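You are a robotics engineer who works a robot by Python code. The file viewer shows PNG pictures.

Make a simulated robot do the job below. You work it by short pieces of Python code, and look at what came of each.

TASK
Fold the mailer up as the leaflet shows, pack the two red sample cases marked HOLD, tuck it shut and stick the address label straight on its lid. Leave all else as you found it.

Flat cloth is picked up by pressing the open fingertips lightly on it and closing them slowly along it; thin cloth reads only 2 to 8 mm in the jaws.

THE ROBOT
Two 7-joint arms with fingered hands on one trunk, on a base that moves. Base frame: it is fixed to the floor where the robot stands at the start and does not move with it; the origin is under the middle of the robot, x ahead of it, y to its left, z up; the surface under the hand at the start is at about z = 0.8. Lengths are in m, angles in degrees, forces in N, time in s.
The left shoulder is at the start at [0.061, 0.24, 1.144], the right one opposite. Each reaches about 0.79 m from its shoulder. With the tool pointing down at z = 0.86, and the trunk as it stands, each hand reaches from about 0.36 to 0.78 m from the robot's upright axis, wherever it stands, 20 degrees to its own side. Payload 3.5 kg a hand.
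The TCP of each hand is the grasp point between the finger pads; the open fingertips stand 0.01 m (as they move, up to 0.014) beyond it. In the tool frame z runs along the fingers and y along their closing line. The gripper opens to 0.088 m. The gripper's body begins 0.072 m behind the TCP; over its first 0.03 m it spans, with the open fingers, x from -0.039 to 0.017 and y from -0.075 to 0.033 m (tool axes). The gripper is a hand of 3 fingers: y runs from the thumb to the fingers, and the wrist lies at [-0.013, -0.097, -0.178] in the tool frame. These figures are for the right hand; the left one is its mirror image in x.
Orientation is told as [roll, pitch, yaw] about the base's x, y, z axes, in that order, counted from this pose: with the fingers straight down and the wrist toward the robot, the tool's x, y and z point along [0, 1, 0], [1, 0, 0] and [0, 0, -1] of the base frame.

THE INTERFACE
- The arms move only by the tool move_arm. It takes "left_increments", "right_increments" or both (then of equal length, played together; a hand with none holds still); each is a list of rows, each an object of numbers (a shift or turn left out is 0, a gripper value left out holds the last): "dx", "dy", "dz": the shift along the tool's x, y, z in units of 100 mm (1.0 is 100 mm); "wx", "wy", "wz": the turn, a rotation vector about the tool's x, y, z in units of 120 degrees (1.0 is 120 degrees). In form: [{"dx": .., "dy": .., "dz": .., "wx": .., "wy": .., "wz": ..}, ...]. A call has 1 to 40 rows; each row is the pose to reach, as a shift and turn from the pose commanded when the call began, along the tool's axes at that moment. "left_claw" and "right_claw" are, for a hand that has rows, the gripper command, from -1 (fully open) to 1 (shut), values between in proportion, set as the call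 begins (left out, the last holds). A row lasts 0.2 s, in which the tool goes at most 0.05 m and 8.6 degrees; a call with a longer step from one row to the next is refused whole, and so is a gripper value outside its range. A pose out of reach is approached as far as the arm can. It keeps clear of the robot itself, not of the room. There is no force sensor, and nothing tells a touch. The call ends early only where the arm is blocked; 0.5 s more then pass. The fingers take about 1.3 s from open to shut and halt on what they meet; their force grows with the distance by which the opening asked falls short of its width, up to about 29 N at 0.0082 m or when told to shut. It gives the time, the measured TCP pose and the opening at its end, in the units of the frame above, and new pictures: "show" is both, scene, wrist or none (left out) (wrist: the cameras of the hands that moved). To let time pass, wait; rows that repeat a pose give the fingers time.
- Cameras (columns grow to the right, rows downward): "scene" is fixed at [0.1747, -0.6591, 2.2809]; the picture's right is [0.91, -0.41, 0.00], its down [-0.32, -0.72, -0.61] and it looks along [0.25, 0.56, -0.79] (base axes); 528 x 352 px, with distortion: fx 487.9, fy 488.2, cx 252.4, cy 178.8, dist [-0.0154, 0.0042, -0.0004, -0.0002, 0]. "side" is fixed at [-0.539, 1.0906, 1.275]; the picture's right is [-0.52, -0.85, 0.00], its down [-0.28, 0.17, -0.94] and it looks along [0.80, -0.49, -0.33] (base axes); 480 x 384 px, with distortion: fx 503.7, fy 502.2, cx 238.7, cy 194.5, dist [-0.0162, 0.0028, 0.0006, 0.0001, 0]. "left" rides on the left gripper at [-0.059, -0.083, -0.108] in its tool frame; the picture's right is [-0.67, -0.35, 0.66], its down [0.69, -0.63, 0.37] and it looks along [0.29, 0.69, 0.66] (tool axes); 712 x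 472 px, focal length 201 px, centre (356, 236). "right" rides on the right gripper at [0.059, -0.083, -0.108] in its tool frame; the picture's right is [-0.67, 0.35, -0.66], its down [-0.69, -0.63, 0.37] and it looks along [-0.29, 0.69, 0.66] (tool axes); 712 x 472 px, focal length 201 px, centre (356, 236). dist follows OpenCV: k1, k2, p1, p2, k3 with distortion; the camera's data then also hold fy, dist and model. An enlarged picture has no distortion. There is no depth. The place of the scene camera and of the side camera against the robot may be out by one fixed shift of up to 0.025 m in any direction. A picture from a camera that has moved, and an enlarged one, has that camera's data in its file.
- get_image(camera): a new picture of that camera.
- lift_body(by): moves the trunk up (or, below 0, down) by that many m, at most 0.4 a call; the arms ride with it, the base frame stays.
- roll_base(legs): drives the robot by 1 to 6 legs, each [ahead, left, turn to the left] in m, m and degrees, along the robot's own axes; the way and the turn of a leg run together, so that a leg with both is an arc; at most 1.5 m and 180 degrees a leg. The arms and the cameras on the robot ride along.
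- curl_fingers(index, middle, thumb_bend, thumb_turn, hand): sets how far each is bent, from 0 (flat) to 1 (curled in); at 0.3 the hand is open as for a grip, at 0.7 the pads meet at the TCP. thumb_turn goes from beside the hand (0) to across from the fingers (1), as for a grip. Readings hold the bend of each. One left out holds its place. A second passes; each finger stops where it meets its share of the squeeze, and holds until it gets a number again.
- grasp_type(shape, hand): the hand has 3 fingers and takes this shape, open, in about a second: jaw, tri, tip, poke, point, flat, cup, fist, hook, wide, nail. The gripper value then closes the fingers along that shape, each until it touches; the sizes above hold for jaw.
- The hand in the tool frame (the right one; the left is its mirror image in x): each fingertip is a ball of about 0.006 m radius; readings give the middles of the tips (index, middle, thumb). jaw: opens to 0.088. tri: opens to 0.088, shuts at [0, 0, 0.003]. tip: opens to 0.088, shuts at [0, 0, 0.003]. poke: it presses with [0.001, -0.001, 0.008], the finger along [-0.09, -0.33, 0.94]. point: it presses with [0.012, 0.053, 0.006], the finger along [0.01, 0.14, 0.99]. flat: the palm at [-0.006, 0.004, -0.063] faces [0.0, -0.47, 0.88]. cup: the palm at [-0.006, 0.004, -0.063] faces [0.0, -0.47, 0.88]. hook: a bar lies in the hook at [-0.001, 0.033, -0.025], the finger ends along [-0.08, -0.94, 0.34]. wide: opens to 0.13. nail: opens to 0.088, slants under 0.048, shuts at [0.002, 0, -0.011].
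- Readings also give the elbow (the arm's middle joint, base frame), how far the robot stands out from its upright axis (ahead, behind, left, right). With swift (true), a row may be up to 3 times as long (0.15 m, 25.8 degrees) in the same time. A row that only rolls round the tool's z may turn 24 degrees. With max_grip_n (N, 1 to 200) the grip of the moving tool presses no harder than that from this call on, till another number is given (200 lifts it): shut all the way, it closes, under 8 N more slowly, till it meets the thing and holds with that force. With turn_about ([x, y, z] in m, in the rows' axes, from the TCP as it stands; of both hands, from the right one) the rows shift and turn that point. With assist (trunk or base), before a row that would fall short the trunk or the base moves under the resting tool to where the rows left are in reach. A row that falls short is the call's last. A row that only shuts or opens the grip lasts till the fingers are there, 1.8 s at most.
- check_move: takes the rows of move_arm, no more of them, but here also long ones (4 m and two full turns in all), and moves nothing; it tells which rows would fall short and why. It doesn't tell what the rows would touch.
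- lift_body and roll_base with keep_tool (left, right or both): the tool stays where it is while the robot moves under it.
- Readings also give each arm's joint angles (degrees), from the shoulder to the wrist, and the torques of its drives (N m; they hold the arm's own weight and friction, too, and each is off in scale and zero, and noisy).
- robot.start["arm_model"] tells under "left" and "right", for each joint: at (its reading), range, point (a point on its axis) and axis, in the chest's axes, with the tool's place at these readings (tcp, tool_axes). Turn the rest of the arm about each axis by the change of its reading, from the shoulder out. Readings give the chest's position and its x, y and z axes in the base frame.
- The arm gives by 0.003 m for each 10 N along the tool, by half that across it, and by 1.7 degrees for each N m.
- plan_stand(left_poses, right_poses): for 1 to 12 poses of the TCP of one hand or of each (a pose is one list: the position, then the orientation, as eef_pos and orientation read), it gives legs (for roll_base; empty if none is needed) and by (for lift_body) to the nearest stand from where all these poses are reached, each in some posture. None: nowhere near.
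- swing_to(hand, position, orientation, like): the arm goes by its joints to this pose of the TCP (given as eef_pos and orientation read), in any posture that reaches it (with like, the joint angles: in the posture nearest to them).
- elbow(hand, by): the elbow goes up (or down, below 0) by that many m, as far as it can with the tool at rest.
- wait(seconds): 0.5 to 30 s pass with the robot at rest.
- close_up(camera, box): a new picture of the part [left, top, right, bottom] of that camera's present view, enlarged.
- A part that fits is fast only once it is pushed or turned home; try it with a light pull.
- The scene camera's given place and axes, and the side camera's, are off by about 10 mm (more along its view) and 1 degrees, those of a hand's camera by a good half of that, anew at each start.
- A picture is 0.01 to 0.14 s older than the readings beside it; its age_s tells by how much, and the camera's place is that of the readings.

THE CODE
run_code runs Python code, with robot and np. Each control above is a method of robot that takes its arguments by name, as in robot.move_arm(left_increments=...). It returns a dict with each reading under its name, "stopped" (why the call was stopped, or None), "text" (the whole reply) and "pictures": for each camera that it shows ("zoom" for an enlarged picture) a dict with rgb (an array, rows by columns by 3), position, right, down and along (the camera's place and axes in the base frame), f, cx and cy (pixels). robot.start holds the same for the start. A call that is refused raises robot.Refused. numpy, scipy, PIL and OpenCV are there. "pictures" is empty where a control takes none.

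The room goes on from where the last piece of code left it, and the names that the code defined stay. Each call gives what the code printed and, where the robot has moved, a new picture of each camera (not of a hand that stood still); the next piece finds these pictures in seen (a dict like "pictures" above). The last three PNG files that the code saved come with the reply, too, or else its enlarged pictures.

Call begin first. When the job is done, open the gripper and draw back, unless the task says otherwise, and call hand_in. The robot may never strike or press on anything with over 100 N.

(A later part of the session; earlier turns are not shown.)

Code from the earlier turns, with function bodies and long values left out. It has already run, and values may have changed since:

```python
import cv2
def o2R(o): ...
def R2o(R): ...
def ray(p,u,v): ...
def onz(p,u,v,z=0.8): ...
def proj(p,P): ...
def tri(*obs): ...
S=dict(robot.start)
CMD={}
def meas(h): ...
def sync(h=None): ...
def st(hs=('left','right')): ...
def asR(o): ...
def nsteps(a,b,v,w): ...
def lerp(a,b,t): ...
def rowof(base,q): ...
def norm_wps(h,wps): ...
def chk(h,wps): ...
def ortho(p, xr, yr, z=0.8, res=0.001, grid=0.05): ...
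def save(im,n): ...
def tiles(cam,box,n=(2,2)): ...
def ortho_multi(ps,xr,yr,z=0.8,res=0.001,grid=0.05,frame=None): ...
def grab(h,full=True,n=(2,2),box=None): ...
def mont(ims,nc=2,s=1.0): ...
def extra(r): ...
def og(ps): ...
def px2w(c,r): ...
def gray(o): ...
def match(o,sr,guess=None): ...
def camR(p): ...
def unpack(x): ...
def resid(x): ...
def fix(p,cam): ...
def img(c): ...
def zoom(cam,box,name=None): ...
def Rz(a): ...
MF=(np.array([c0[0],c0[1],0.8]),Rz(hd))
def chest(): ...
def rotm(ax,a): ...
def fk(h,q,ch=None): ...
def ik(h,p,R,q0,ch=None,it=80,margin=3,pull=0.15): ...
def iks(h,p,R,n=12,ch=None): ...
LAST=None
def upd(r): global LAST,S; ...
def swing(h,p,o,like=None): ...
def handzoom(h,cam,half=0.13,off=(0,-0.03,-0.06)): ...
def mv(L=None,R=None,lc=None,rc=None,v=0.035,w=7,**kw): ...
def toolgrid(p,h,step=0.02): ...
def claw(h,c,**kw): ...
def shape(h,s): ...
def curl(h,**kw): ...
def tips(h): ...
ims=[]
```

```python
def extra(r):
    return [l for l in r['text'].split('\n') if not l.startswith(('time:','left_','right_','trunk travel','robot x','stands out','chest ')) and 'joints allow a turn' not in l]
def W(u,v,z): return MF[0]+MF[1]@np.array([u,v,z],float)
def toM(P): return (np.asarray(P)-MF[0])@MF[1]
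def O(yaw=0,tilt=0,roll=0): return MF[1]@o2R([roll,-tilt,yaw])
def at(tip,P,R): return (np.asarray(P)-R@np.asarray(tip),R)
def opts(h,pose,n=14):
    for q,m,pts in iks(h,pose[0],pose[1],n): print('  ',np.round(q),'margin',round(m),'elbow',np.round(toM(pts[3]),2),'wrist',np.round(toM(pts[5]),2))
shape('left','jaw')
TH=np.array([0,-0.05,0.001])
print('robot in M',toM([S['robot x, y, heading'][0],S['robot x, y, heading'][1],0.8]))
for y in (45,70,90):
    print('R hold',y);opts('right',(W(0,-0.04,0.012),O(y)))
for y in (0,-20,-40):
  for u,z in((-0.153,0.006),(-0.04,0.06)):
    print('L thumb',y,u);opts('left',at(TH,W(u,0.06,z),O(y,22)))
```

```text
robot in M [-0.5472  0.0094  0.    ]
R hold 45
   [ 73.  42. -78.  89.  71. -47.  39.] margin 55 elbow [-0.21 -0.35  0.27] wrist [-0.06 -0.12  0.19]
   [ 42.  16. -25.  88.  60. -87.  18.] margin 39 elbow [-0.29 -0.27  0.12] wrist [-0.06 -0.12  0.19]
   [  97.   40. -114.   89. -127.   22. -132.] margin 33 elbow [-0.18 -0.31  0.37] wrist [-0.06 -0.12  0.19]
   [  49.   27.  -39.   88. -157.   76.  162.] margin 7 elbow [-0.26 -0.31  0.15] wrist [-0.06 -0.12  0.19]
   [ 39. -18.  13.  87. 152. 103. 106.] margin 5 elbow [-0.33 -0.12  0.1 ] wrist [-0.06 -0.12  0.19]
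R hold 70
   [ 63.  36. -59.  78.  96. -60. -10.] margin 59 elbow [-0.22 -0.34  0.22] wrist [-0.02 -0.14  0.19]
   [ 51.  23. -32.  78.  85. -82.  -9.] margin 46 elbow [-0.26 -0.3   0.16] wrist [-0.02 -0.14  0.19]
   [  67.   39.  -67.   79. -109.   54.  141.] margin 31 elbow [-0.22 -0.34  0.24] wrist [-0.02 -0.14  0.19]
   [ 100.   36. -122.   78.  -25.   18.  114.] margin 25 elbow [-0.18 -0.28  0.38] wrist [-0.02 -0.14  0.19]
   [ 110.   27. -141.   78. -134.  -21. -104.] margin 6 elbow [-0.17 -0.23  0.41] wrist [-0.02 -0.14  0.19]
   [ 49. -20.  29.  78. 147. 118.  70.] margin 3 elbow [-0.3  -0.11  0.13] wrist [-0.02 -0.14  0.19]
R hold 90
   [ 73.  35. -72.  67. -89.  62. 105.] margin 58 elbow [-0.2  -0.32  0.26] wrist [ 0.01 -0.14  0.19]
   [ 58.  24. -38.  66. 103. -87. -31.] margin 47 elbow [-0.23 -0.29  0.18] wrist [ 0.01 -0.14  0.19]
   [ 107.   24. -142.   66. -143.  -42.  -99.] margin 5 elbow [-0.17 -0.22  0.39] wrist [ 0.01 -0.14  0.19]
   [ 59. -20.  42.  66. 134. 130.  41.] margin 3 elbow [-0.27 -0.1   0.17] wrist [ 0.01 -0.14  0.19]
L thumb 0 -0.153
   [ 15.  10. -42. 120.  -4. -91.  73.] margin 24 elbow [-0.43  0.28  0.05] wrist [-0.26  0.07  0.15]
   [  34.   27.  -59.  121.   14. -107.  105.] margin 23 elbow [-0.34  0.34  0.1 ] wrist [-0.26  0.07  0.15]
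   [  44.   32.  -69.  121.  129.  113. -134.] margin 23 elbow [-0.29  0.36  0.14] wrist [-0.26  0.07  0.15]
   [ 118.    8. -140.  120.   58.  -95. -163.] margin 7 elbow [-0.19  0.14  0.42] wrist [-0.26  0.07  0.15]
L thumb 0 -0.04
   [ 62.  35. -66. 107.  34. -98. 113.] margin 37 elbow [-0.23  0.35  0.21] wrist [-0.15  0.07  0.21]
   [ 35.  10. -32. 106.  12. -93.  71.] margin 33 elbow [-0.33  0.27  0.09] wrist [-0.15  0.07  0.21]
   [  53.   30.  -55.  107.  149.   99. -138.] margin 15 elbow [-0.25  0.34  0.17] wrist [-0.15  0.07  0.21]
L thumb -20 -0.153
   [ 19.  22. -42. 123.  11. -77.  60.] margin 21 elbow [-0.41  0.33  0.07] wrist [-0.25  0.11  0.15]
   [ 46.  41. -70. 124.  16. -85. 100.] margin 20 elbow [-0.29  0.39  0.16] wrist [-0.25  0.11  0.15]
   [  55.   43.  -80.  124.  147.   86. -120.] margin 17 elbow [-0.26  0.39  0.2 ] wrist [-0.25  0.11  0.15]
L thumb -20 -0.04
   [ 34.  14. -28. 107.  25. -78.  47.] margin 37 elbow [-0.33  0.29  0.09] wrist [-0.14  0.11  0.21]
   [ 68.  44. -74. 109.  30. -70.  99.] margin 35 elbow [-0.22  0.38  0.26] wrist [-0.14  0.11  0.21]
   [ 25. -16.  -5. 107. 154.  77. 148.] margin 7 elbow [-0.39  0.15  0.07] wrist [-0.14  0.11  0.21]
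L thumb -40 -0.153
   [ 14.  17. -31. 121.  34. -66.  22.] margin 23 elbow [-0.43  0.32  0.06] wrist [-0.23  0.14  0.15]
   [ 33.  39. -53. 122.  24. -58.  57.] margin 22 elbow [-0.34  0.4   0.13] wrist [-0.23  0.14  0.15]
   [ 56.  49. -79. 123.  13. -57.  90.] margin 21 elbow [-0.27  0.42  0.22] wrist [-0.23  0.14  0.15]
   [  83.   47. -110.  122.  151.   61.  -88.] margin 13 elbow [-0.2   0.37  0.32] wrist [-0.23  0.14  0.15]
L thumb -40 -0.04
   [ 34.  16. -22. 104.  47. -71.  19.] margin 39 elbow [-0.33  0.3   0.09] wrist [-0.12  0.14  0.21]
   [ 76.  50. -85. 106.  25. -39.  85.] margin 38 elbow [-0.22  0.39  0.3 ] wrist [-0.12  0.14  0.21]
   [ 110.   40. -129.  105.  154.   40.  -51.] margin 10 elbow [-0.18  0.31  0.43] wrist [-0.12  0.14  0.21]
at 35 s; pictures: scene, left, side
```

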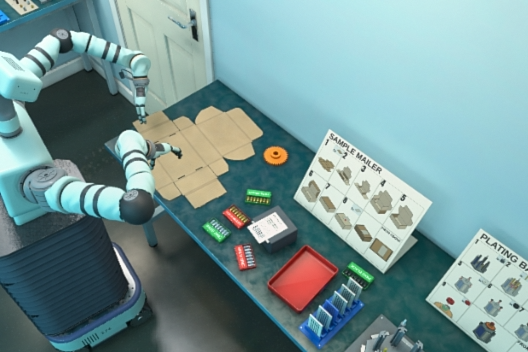

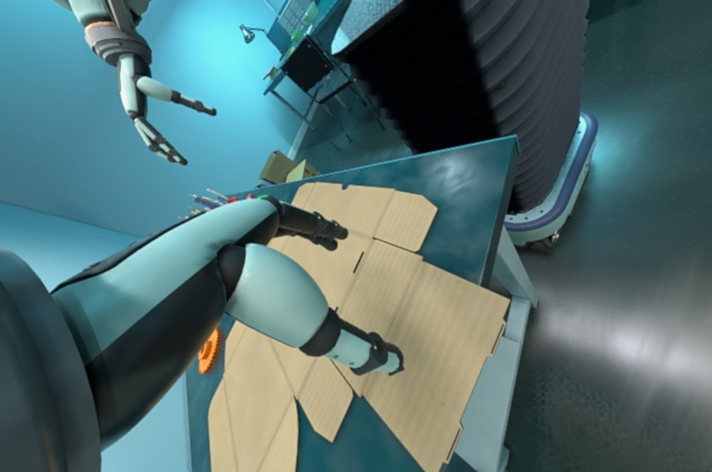

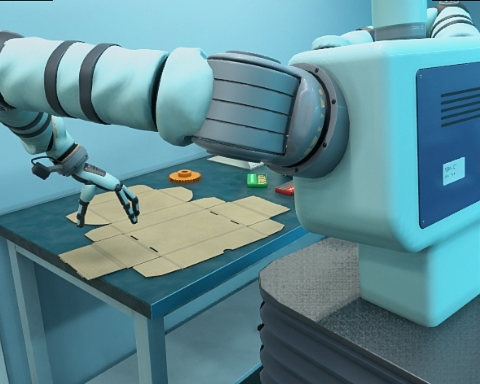

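```python
mv(L=(W(-0.06,0.26,0.2),None))
swing('left',W(-0.13,0.17,0.16),O(-10,22),[46,35,-62,120,16,-90,100])
swing('right',W(0,-0.04,0.15),O(90),[62,30,-50,70,100,-75,-28])
st()
def wrench(h,tau):
    P,R,pts,axs=fk(h,S[h+'_joint angles']); J=np.r_[np.cross(axs,P-pts).T]
    return np.linalg.lstsq(J.T,tau,rcond=None)[0]
def tq(h): return np.array(S[h+'_joint torques'],float)
mv(R=(W(0,-0.04,0.025),O(90)))
t0=tq('right')
for z in (0.020,0.017,0.015,0.014,0.013,0.012,0.011,0.010,0.009):
    mv(R=(W(0,-0.04,z),O(90)))
    print(z,toM(meas('right')[0]),'tipz',np.round(toM(tips('right'))[:,2],4),np.array(S['right_fingertips'])[:,1:].ravel(),'F',np.round(wrench('right',tq('right')-t0),1))
```

```text
left p [0.2718 0.7912 0.9604] o [0.1, -21.9, -0.1] w 0.0816 err(mm) [-0.7 -0.8  1.3] rot [-0.1  0.  -0.1] q [-59.3, 146.9, 52.2, 143.9, 34.8, -78.0, 145.8]
right p [0.4367 0.6081 0.9502] o [0.1, 0.0, 99.8] w 0.0879 err(mm) [0. 0. 0.] rot [0. 0. 0.] q [71.1, 35.0, -42.3, 77.7, 118.6, -93.4, -14.5]
0.02 [ 0.0001 -0.0412  0.0203] tipz [0.0185 0.017  0.0192] [ 0.0494  0.0018  0.05    0.0033 -0.0505  0.0011] F [ 0.2  1.3 -1.4]
0.017 [ 0.0012 -0.04    0.0161] tipz [0.0144 0.0129 0.0149] [ 0.0494  0.0018  0.05    0.0033 -0.0505  0.0011] F [ 0.5  1.6 -1.6]
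0.015 [ 0.0004 -0.0402  0.0162] tipz [0.0144 0.0129 0.0151] [ 0.0494  0.0018  0.05    0.0033 -0.0505  0.0011] F [-0.2  1.3 -1.5]
0.014 [ 0.001  -0.0415  0.0132] tipz [0.0114 0.0099 0.0121] [ 0.0494  0.0018  0.05    0.0033 -0.0505  0.0011] F [ 0.9  2.3 -2.7]
0.013 [ 0.0014 -0.0407  0.0142] tipz [0.0124 0.0109 0.0131] [ 0.0494  0.0018  0.05    0.0033 -0.0505  0.0011] F [ 1.4  2.5 -2.1]
0.012 [-0.0004 -0.0402  0.0121] tipz [0.0104 0.0089 0.0109] [ 0.0494  0.0018  0.05    0.0033 -0.0505  0.0011] F [-0.2  0.9 -2.7]
0.011 [-0.0008 -0.0403  0.0128] tipz [0.0113 0.0097 0.0114] [ 0.0494  0.0018  0.05    0.0033 -0.0505  0.0011] F [ 0.5  2.9 -8.3]
0.01 [-0.0007 -0.0404  0.0128] tipz [0.0114 0.01   0.0113] [ 0.0494  0.0018  0.05    0.0033 -0.0505  0.0011] F [-2.1  1.5 -7.5]
0.009 [-0.0004 -0.0404  0.0128] tipz [0.0115 0.0101 0.0112] [ 0.0494  0.0018  0.05    0.0033 -0.0505  0.0011] F [ -0.8   3.  -10.9]
at 58 s; pictures: scene, right, left, side
```

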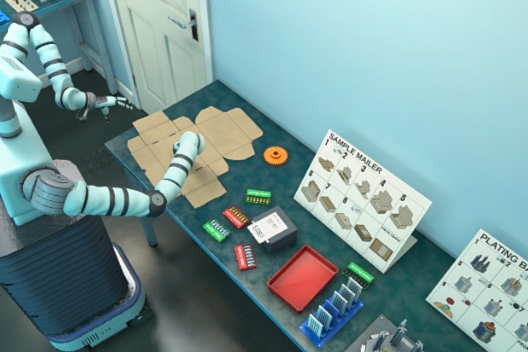

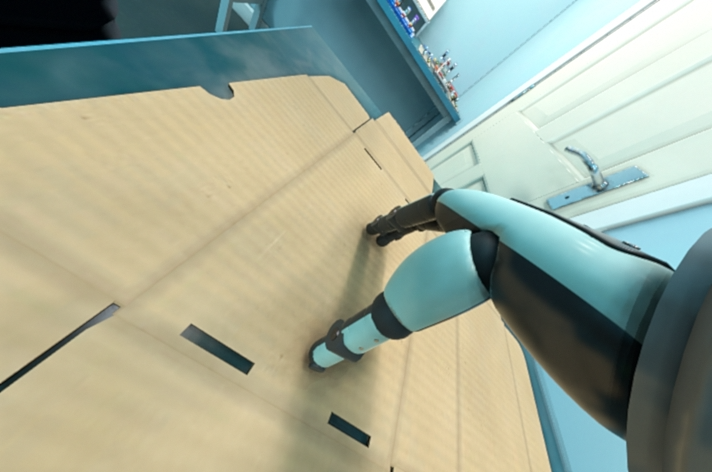

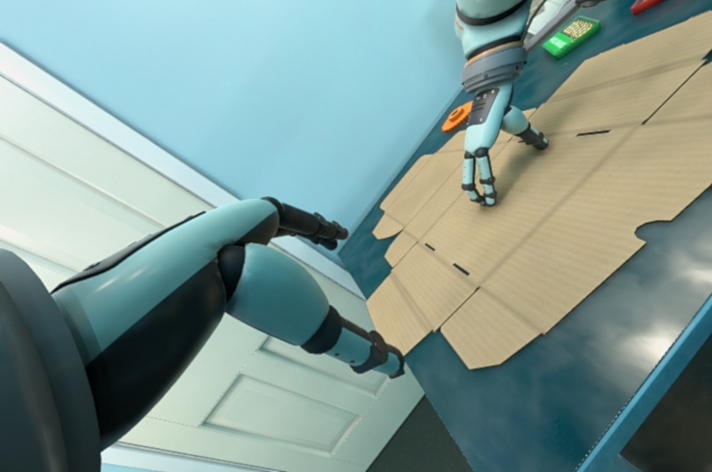

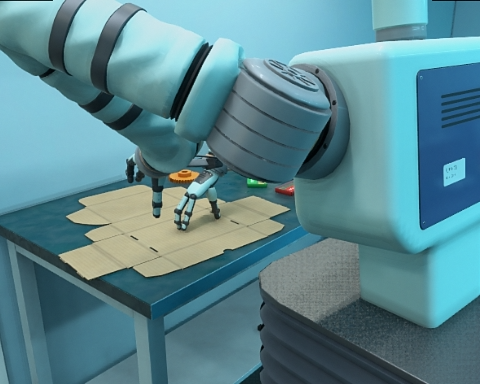

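```python
claw('left',-1)
print(S['left_fingertips'])
TH=np.array(S['left_fingertips'][2])
mv(L=[at(TH,W(-0.16,0.075,0.06),O(0,22)),at(TH,W(-0.16,0.075,0.02),O(0,22))]); st(['left'])
def tipM(h,i=0): return toM(tips(h))[i]
t0=tq('left')
for z in (0.012,0.009,0.008,0.007,0.006,0.005):
    mv(L=at(TH,W(-0.16,0.075,z),O(0,22)))
    print(z,tipM('left',2),'F',np.round(wrench('left',tq('left')-t0)@MF[1],1))
def look(cam,P,half,name=None):
    f=img(cam);uv=proj(f,P)[0];d=(np.asarray(P)-f['position'])@f['along'];s=f['f']*half/d
    H,Wd=f['rgb'].shape[:2];a=Wd/H
    l=min(max(0,uv[0]-s*a),Wd-10);t=min(max(0,uv[1]-s),H-10)
    return zoom(cam,[l,t,max(l+10,min(Wd,uv[0]+s*a)),max(t+10,min(H,uv[1]+s))],name)
look('side',W(-0.15,0.075,0.01),0.05,'a.png');look('left',W(-0.15,0.075,0.01),0.03,'b.png');look('right',W(-0.15,0.075,0.01),0.04,'c.png');
```

```text
[[-0.0058, 0.0487, 0.0033], [0.0084, 0.0504, 0.0033], [0.0005, -0.0498, 0.0019]]
MSG: left hand out of reach, approached as far as the arm can: row 1 (row 1: joint 1, 2, 4 at its end (1 is at the shoulder); short by 0.024 m and 2.0 degrees)
FAR from target left [-0.0294  0.088   0.1149]
left p [0.2749 0.7884 0.9553] o [0.3, -21.8, 0.5] w 0.0816 err(mm) [0. 0. 0.] rot [0. 0. 0.] q [-65.9, 146.9, 58.2, 142.7, 36.2, -80.9, 143.6]
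MSG: left hand out of reach, approached as far as the arm can: row 1 (row 1: joint 1, 2, 4 at its end (1 is at the shoulder); short by 0.032 m and 2.0 degrees)
FAR from target left [-0.0298  0.0877  0.123 ]
0.012 [-0.1735  0.174   0.1351] F [0.6 0.1 0. ]
MSG: left hand out of reach, approached as far as the arm can: row 1 (row 1: joint 1, 2, 4 at its end (1 is at the shoulder); short by 0.031 m and 2.0 degrees)
FAR from target left [-0.0307  0.0862  0.1247]
0.009 [-0.1747  0.1727  0.1338] F [ 1.7 -0.8 -1. ]
MSG: left hand out of reach, approached as far as the arm can: row 1 (row 1: joint 1, 2, 4 at its end (1 is at the shoulder); short by 0.032 m and 2.0 degrees)
FAR from target left [-0.0311  0.0867  0.1254]
0.008 [-0.1751  0.173   0.1337] F [0.7 0.6 0.5]
MSG: left hand out of reach, approached as far as the arm can: row 1 (row 1: joint 1, 2, 4 at its end (1 is at the shoulder); short by 0.03 m and 2.0 degrees)
FAR from target left [-0.031   0.0867  0.1265]
0.007 [-0.175   0.1731  0.1338] F [ 1.3 -0.8 -0.5]
MSG: left hand out of reach, approached as far as the arm can: row 1 (row 1: joint 1, 2, 4 at its end (1 is at the shoulder); short by 0.03 m and 2.0 degrees)
FAR from target left [-0.031   0.0867  0.1275]
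0.006 [-0.175   0.1731  0.1338] F [ 0.9 -0.   0.1]
MSG: left hand out of reach, approached as far as the arm can: row 1 (row 1: joint 1, 2, 4 at its end (1 is at the shoulder); short by 0.031 m and 2.0 degrees)
FAR from target left [-0.0317  0.0875  0.1287]
0.005 [-0.1755  0.174   0.134 ] F [ 0.8  0.5 -0.1]
at 69 s; pictures: scene, left, side, a.png, b.png, c.png
```

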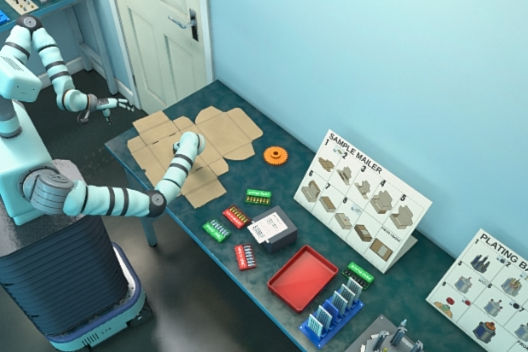

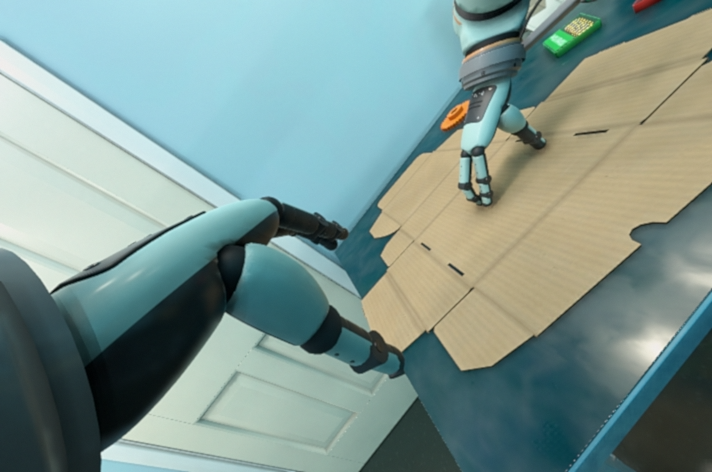

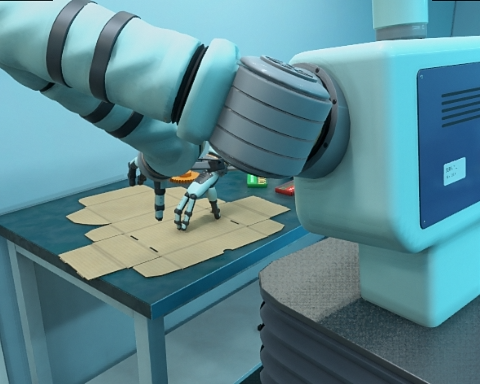

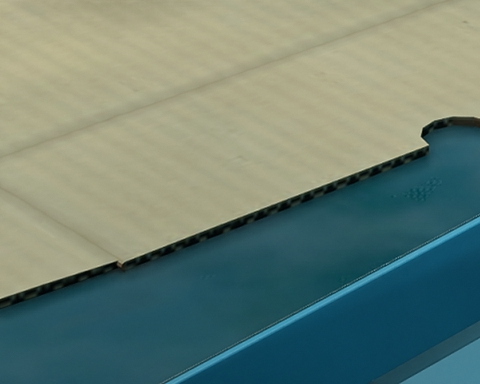

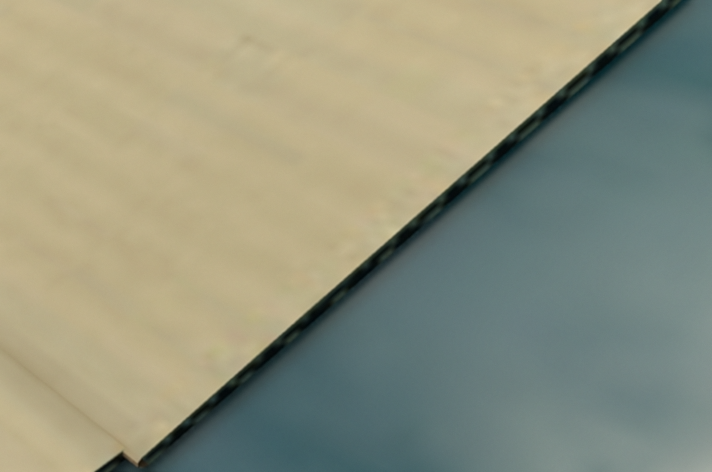

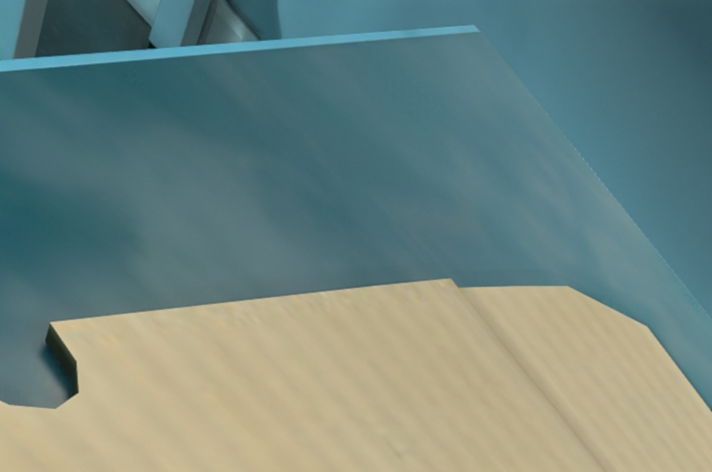

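```python
_mv=mv
class Fail(Exception): pass
def mv(*a,**k):
    if not _mv(*a,**k): raise Fail('move failed')
    return True
def swingp(h,pose,like):
    q,e,m,pts=ik(h,pose[0],pose[1],like,pull=0.03); print('plan',np.round(q),round(e,4),round(m))
    swing(h,pose[0],pose[1],q); print('got ',S[h+'_joint angles'])
swingp('left',(W(-0.05,0.2,0.13),O(-10,15)),[55,35,-65,108,25,-90,100])
```

```text
plan [ 51.  69. -51. 130.  49. -78.  91.] 0.0 14
got  [49.5, 68.3, -48.4, 130.5, 50.4, -79.8, 90.3]
at 74 s; pictures: scene, left, side
```

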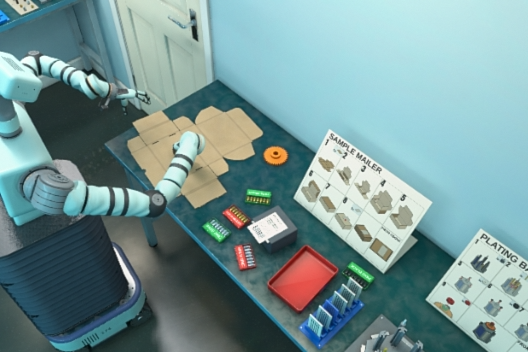

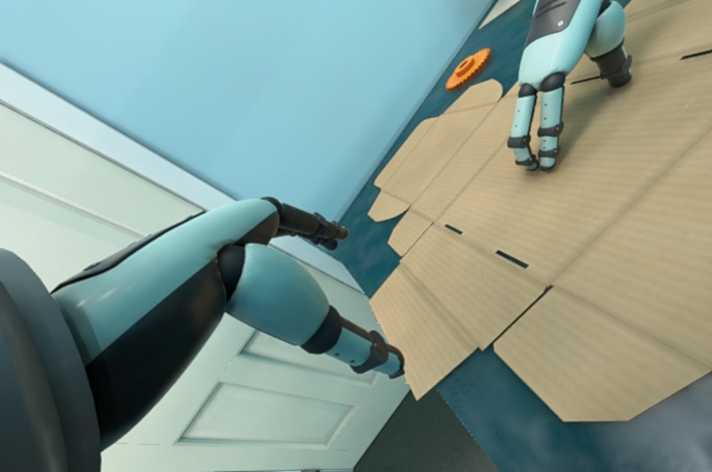

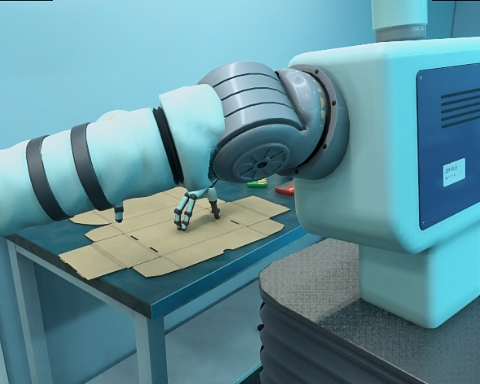

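```python
mv(L=[at(TH,W(-0.13,0.09,0.05),O(0,22)),at(TH,W(-0.16,0.075,0.02),O(0,22))]); st(['left'])
t0=tq('left')
for z in (0.012,0.009,0.008,0.007,0.006,0.005):
    mv(L=at(TH,W(-0.16,0.075,z),O(0,22)))
    print(z,tipM('left',2),'F',np.round(wrench('left',tq('left')-t0)@MF[1],1))
look('side',W(-0.15,0.075,0.01),0.05,'a.png');look('left',W(-0.15,0.075,0.01),0.03,'b.png');look('right',W(-0.15,0.075,0.01),0.04,'c.png');
```

```text
left p [0.3065 0.7007 0.8396] o [-0.2, -21.8, 10.1] w 0.0816 err(mm) [ 2.2  0.3 -0.8] rot [-0.2  0.2  0. ] q [41.1, 33.9, -65.1, 126.1, 23.1, -114.4, 116.3]
0.012 [-0.1584  0.0737  0.0135] F [-1.   0.8 -0. ]
0.009 [-0.1576  0.0742  0.0109] F [-0.9  0.6 -0.2]
0.008 [-0.1578  0.0751  0.0079] F [ 1.3 -1.4 -1.1]
0.007 [-0.158   0.0755  0.0078] F [-1.4  0.8  0.1]
0.006 [-0.1571  0.0754  0.0061] F [ 0.5 -0.6 -0.4]
0.005 [-0.1576  0.0757  0.0058] F [ 0.1  0.1 -2.5]
at 87 s; pictures: scene, left, side, a.png, b.png, c.png
```

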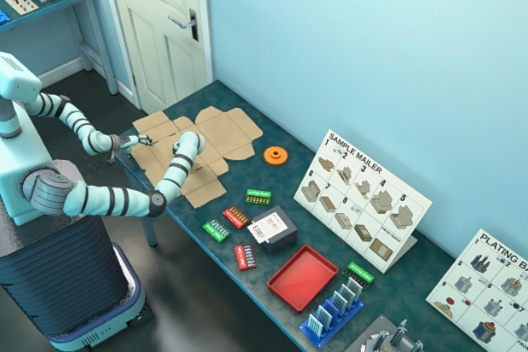

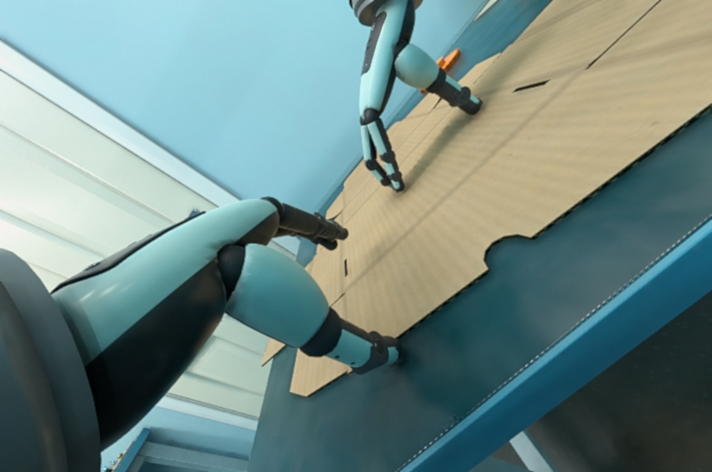

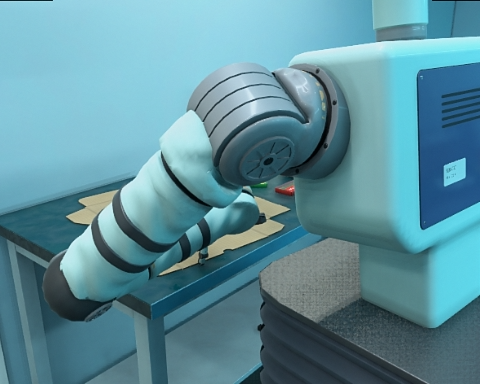

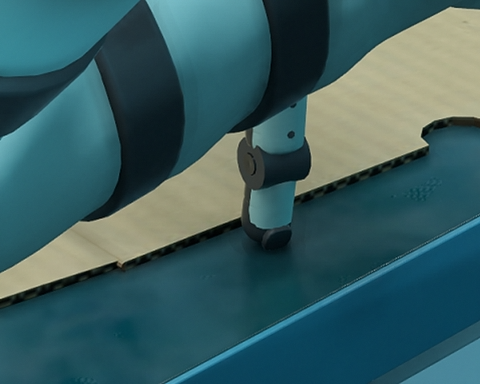

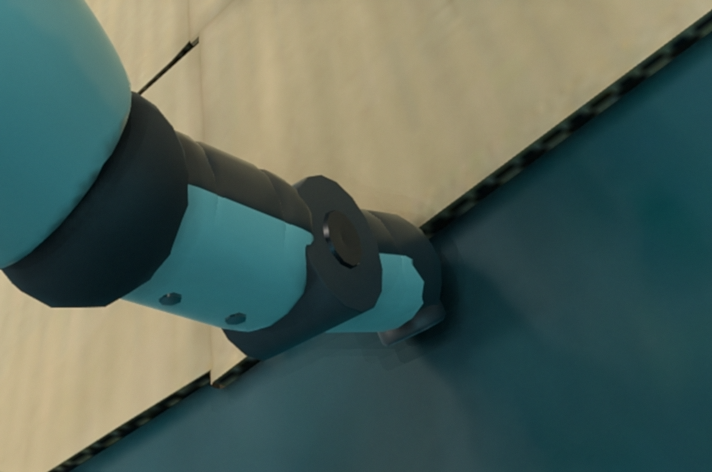

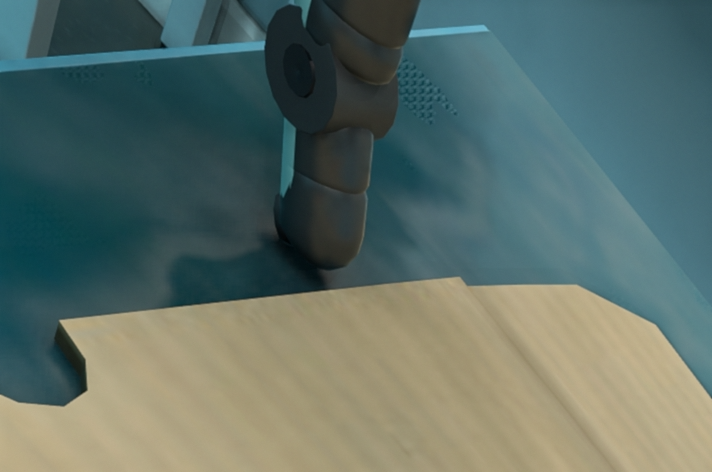

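```python
Rl=O(0,22)
mv(L=at(TH,W(-0.16,0.075,0.006),Rl)); t0=tq('left')
for u in (-0.155,-0.153,-0.152):
    mv(L=at(TH,W(u,0.075,0.006),Rl)); print(u,tipM('left',2),'F',np.round(wrench('left',tq('left')-t0)@MF[1],1))
mv(L=[at(TH,W(-0.074-0.0775*np.cos(np.radians(a)),0.075,0.003+0.0775*np.sin(np.radians(a))),Rl) for a in (4,6,8,10,12,14)])
print(tipM('left',2),'F',np.round(wrench('left',tq('left')-t0)@MF[1],1))
look('side',W(-0.15,0.075,0.01),0.05,'a.png');look('left',W(-0.15,0.075,0.01),0.04,'b.png');look('right',W(-0.15,0.075,0.01),0.04,'c.png');
```

```text
-0.155 [-0.1511  0.0731  0.007 ] F [ 3.3 -0.8  1.1]
-0.153 [-0.148   0.0735  0.0079] F [ 3.7 -1.5  0.7]
-0.152 [-0.1474  0.0746  0.009 ] F [ 3.6 -1.5  0.3]
[-0.1477  0.0729  0.0215] F [0.8 0.5 2.5]
at 95 s; pictures: scene, left, side, a.png, b.png, c.png
```

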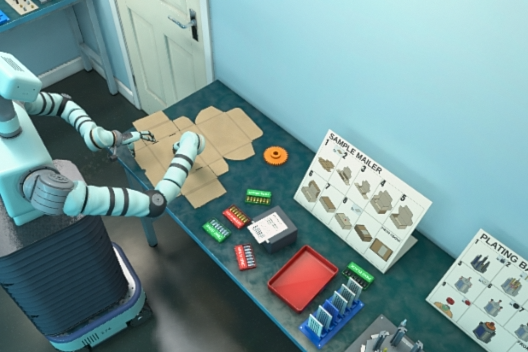

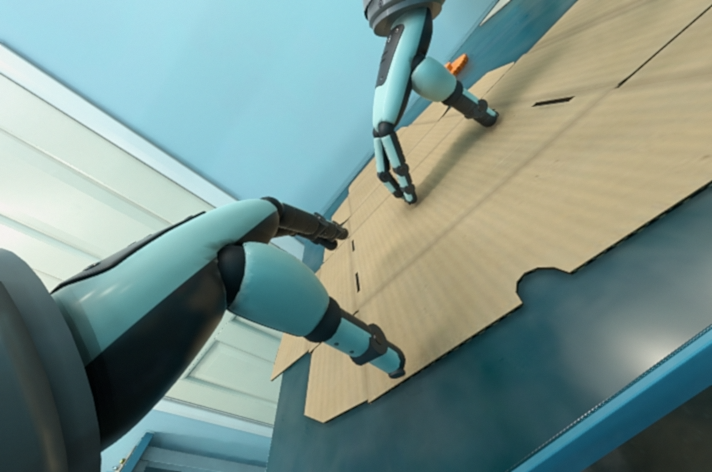

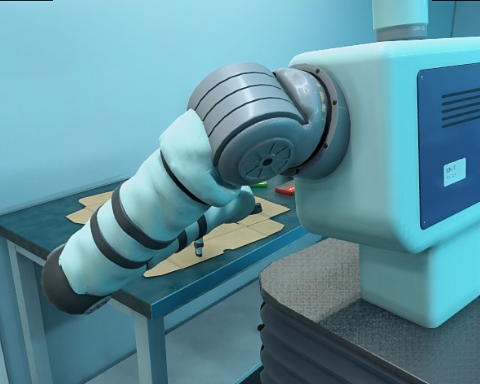

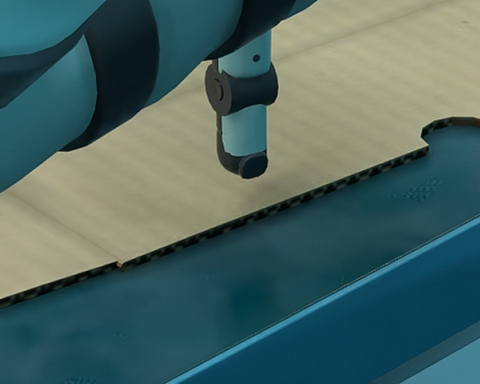

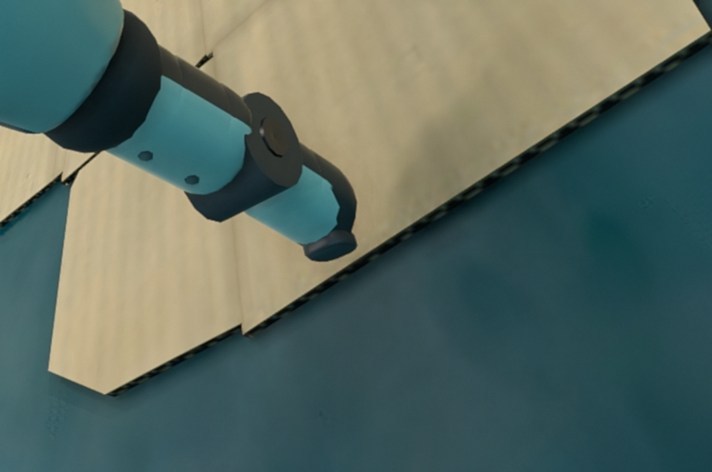

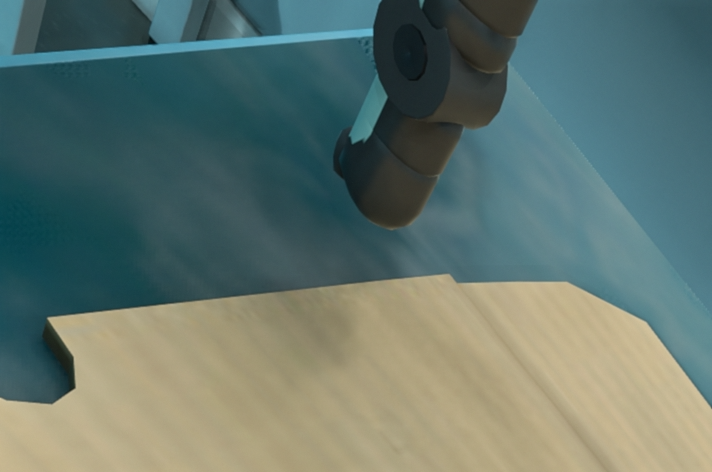

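```python
print(S['left_fingertips'],S['left_bend'])
mv(L=at(TH,W(-0.165,0.075,0.05),O(0,0)))
shape('left','nail');claw('left',0.1);print(S['left_fingertips'],S['left_bend'])
curl('left',index=0.1);print(S['left_fingertips'],S['left_bend'])
TN=np.array(S['left_fingertips'][2]); Rl=O(0,3)
mv(L=at(TN,W(-0.163,0.075,0.025),Rl)); st(['left']); print(toM(tips('left')))
look('side',W(-0.15,0.075,0.02),0.05,'a.png');look('right',W(-0.15,0.075,0.02),0.04,'c.png');
```

```text
[[-0.0058, 0.0487, 0.0033], [0.0084, 0.0504, 0.0033], [-0.0007, -0.0506, 0.0013]] [0.31, 0.3, 0.16, 0.98]
[[0.0002, 0.0249, -0.0115], [0.0082, -0.0031, -0.0401], [0.0, -0.0273, -0.0113]] [0.59, 0.93, 0.38, 1.0]
[[-0.0069, 0.0513, -0.0048], [0.0083, -0.0033, -0.039], [0.0001, -0.0257, -0.0111]] [0.32, 0.93, 0.38, 1.0]
left p [0.2831 0.6964 0.8149] o [0.0, -3.0, 10.2] w 0.0825 err(mm) [ 0.8 -0.6 -0.4] rot [-0.  -0.   0.2] q [40.0, 31.3, -57.0, 124.0, 46.8, -120.5, 113.6]
[[-0.0656  0.0663  0.0288]
 [-0.1415  0.0825  0.0537]
 [-0.1624  0.0742  0.0246]]
at 100 s; pictures: scene, left, side, a.png, c.png
```

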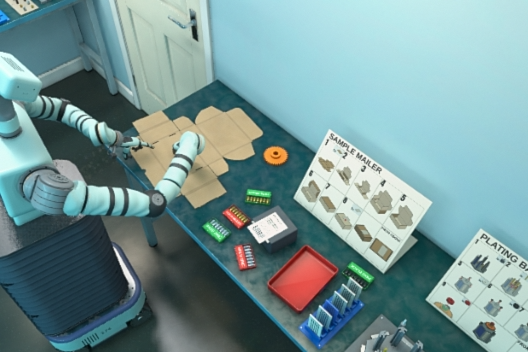

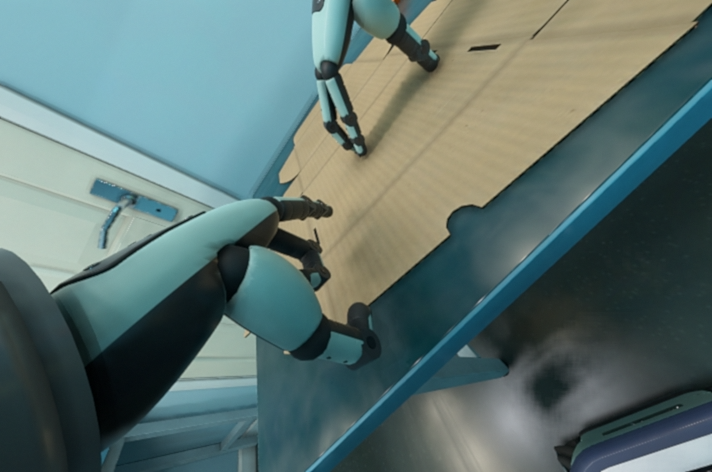

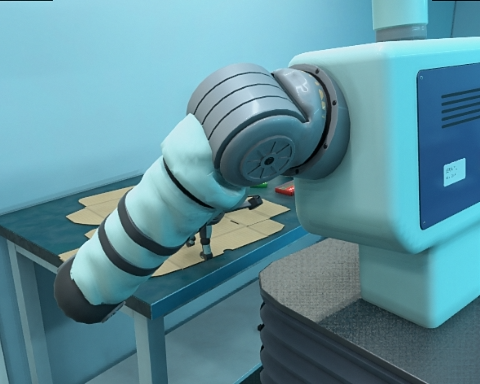

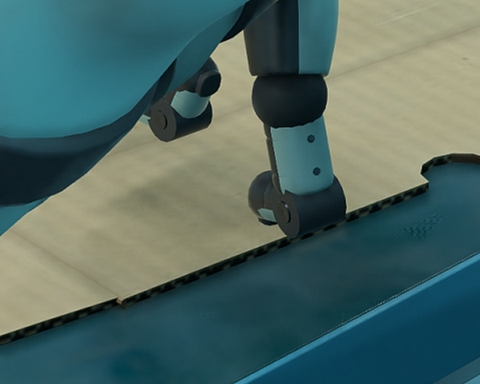

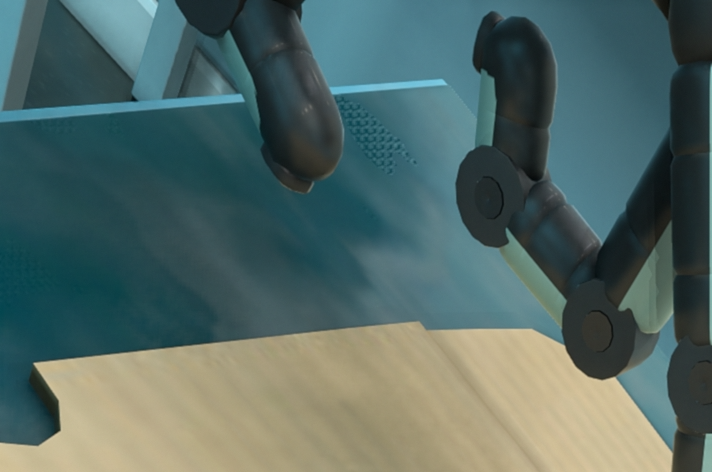

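```python
curl('left',index=0.0);print(S['left_fingertips'],S['left_bend'])
TN=np.array(S['left_fingertips'][2]); Rl=O(0,1)
mv(L=at(TN,W(-0.163,0.075,0.014),Rl)); t0=tq('left')
for z in (0.011,0.009,0.008,0.007):
    mv(L=at(TN,W(-0.163,0.075,z),Rl)); print(z,tipM('left',2),tipM('left',0),S['left_fingertips'][2],'F',np.round(wrench('left',tq('left')-t0)@MF[1],1))
a=look('side',W(-0.15,0.075,0.01),0.03);b=look('right',W(-0.15,0.075,0.01),0.025);c=look('left',W(-0.15,0.075,0.01),0.025)
save(mont([a,b,c],2,0.8),'a.png')
```

```text
[[-0.0085, 0.0796, -0.0186], [0.0083, -0.0033, -0.039], [0.0001, -0.0257, -0.0111]] [0.0, 0.93, 0.39, 1.0]
0.011 [-0.1609  0.0747  0.0121] [-0.0558  0.066   0.0238] [0.0001, -0.0257, -0.0111] F [ 0.  -0.2 -0.2]
0.009 [-0.1621  0.0746  0.0091] [-0.0554  0.0657  0.0199] [0.0001, -0.0257, -0.0111] F [-0.5 -0.1 -0.3]
0.008 [-0.1618  0.075   0.0086] [-0.0551  0.066   0.0194] [0.0001, -0.0257, -0.0111] F [ 2.3 -1.8 -1.4]
0.007 [-0.1613  0.0744  0.0077] [-0.0556  0.0664  0.0195] [0.0001, -0.0257, -0.0111] F [ 0.9 -0.3 -0.2]
at 104 s; pictures: scene, left, side, a.png
```

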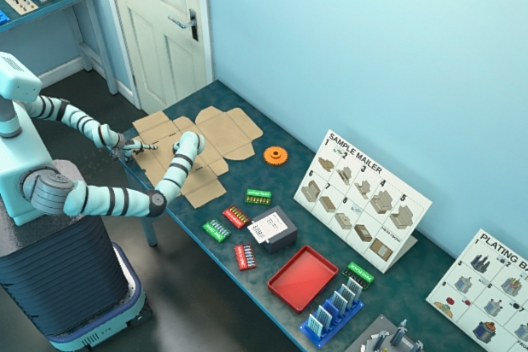

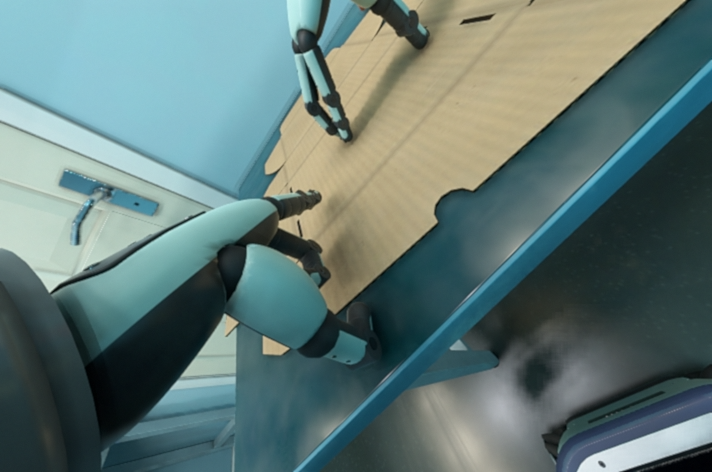

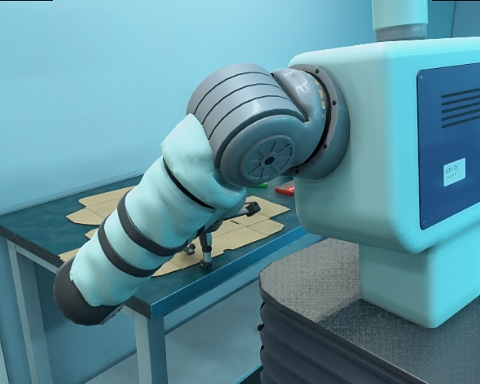

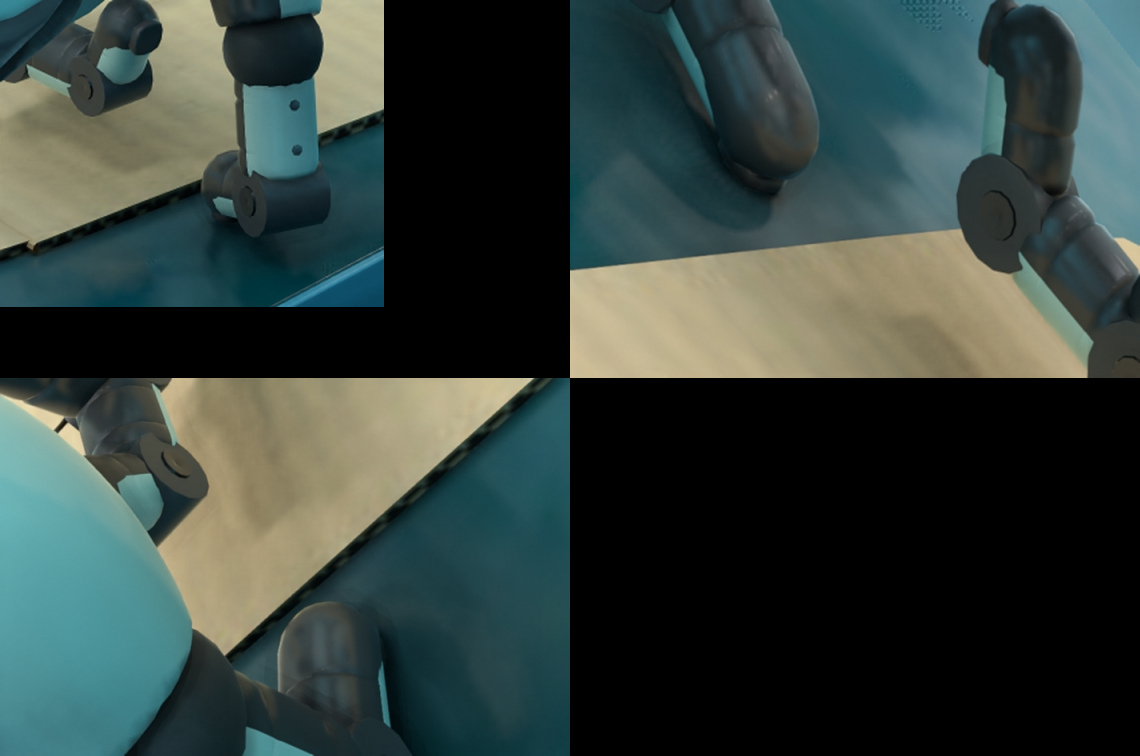

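```python
def rep(h,i,t0): print(tipM(h,i),S[h+'_fingertips'][i],'F',np.round(wrench(h,tq(h)-t0)@MF[1],1))
mv(L=at(TN,W(-0.163,0.075,0.006),Rl)); rep('left',2,t0)
for u in (-0.158,-0.155,-0.153,-0.151,-0.149):
    mv(L=at(TN,W(u,0.075,0.006),Rl)); rep('left',2,t0)
a=look('side',W(-0.15,0.075,0.01),0.03);b=look('right',W(-0.15,0.075,0.01),0.025);c=look('left',W(-0.15,0.075,0.01),0.025)
save(mont([a,b,c],2,0.8),'a.png')
```

```text
[-0.1598  0.0755  0.0056] [0.0001, -0.0257, -0.0111] F [ 2.4 -1.2 -2.4]
[-0.1553  0.074   0.0081] [0.0001, -0.0257, -0.0111] F [ 1.7 -1.8 -1.4]
[-0.1541  0.0748  0.0067] [0.0001, -0.0257, -0.0111] F [ 2.  -0.6 -1.1]
[-0.1523  0.0748  0.0074] [0.0006, -0.027, -0.0117] F [ 3.9 -2.7 -2.8]
[-0.1516  0.075   0.0074] [0.0006, -0.027, -0.0117] F [ 5.3 -0.8 -2.4]
[-0.1513  0.0728  0.0073] [-0.0006, -0.0273, -0.0111] F [ 9.2 -1.2 -5. ]
at 107 s; pictures: scene, left, side, a.png
```

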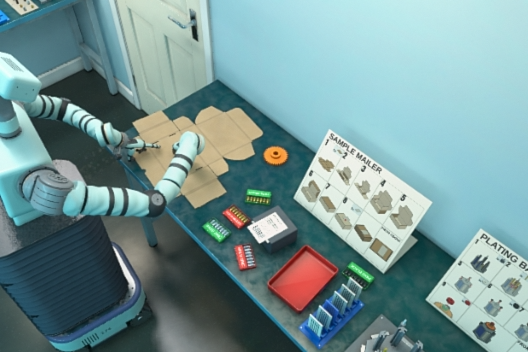

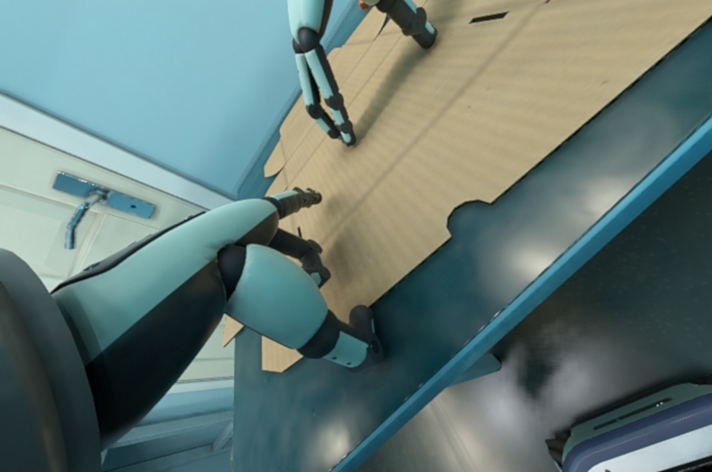

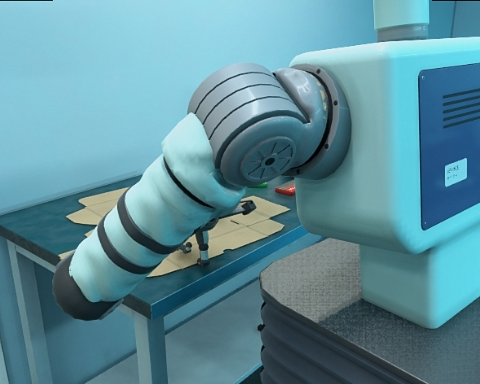

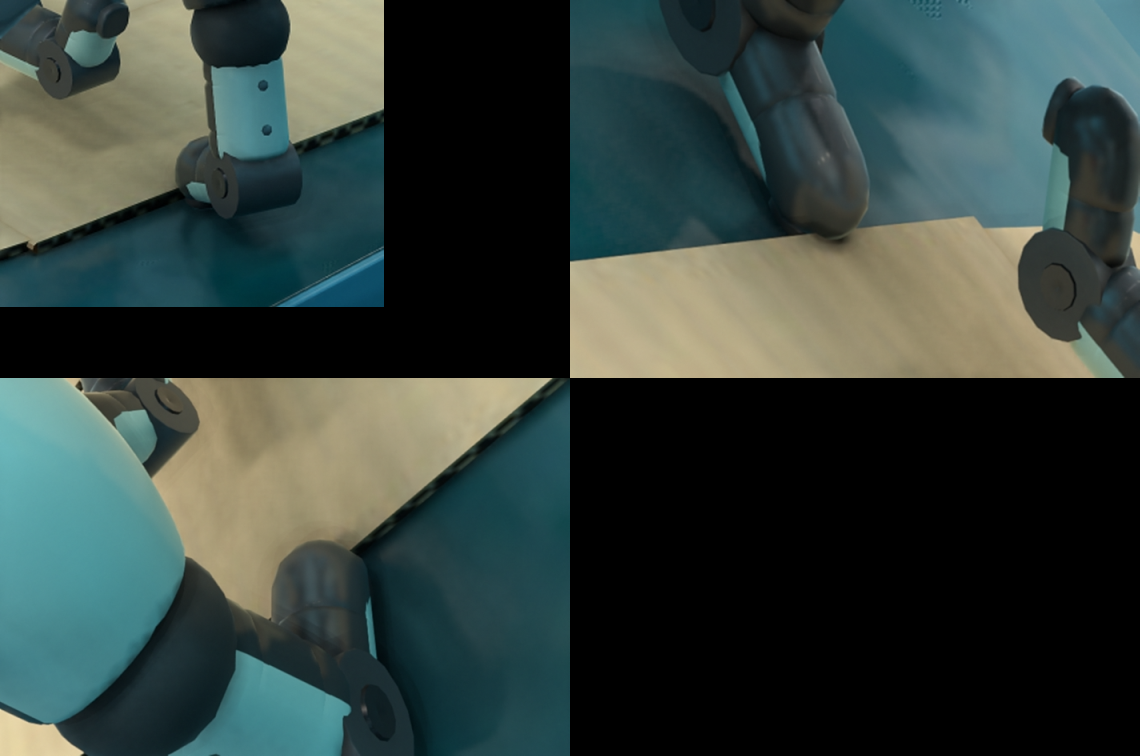

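```python
def arcF(a,r,v=0.075): return W(-0.074-r*np.cos(np.radians(a)),v,0.003+r*np.sin(np.radians(a)))
mv(L=[at(TN,arcF(a,0.0752),Rl) for a in (4,6,8,10,12,14,16)]); rep('left',2,t0)
a=look('side',W(-0.15,0.075,0.01),0.04);b=look('right',W(-0.15,0.075,0.01),0.035);c=look('left',W(-0.15,0.075,0.01),0.035)
save(mont([a,b,c],2,0.8),'a.png')
```

```text
[-0.145   0.074   0.0233] [0.0003, -0.0262, -0.0108] F [ 3.4 -2.8 -1.5]
at 109 s; pictures: scene, left, side, a.png
```

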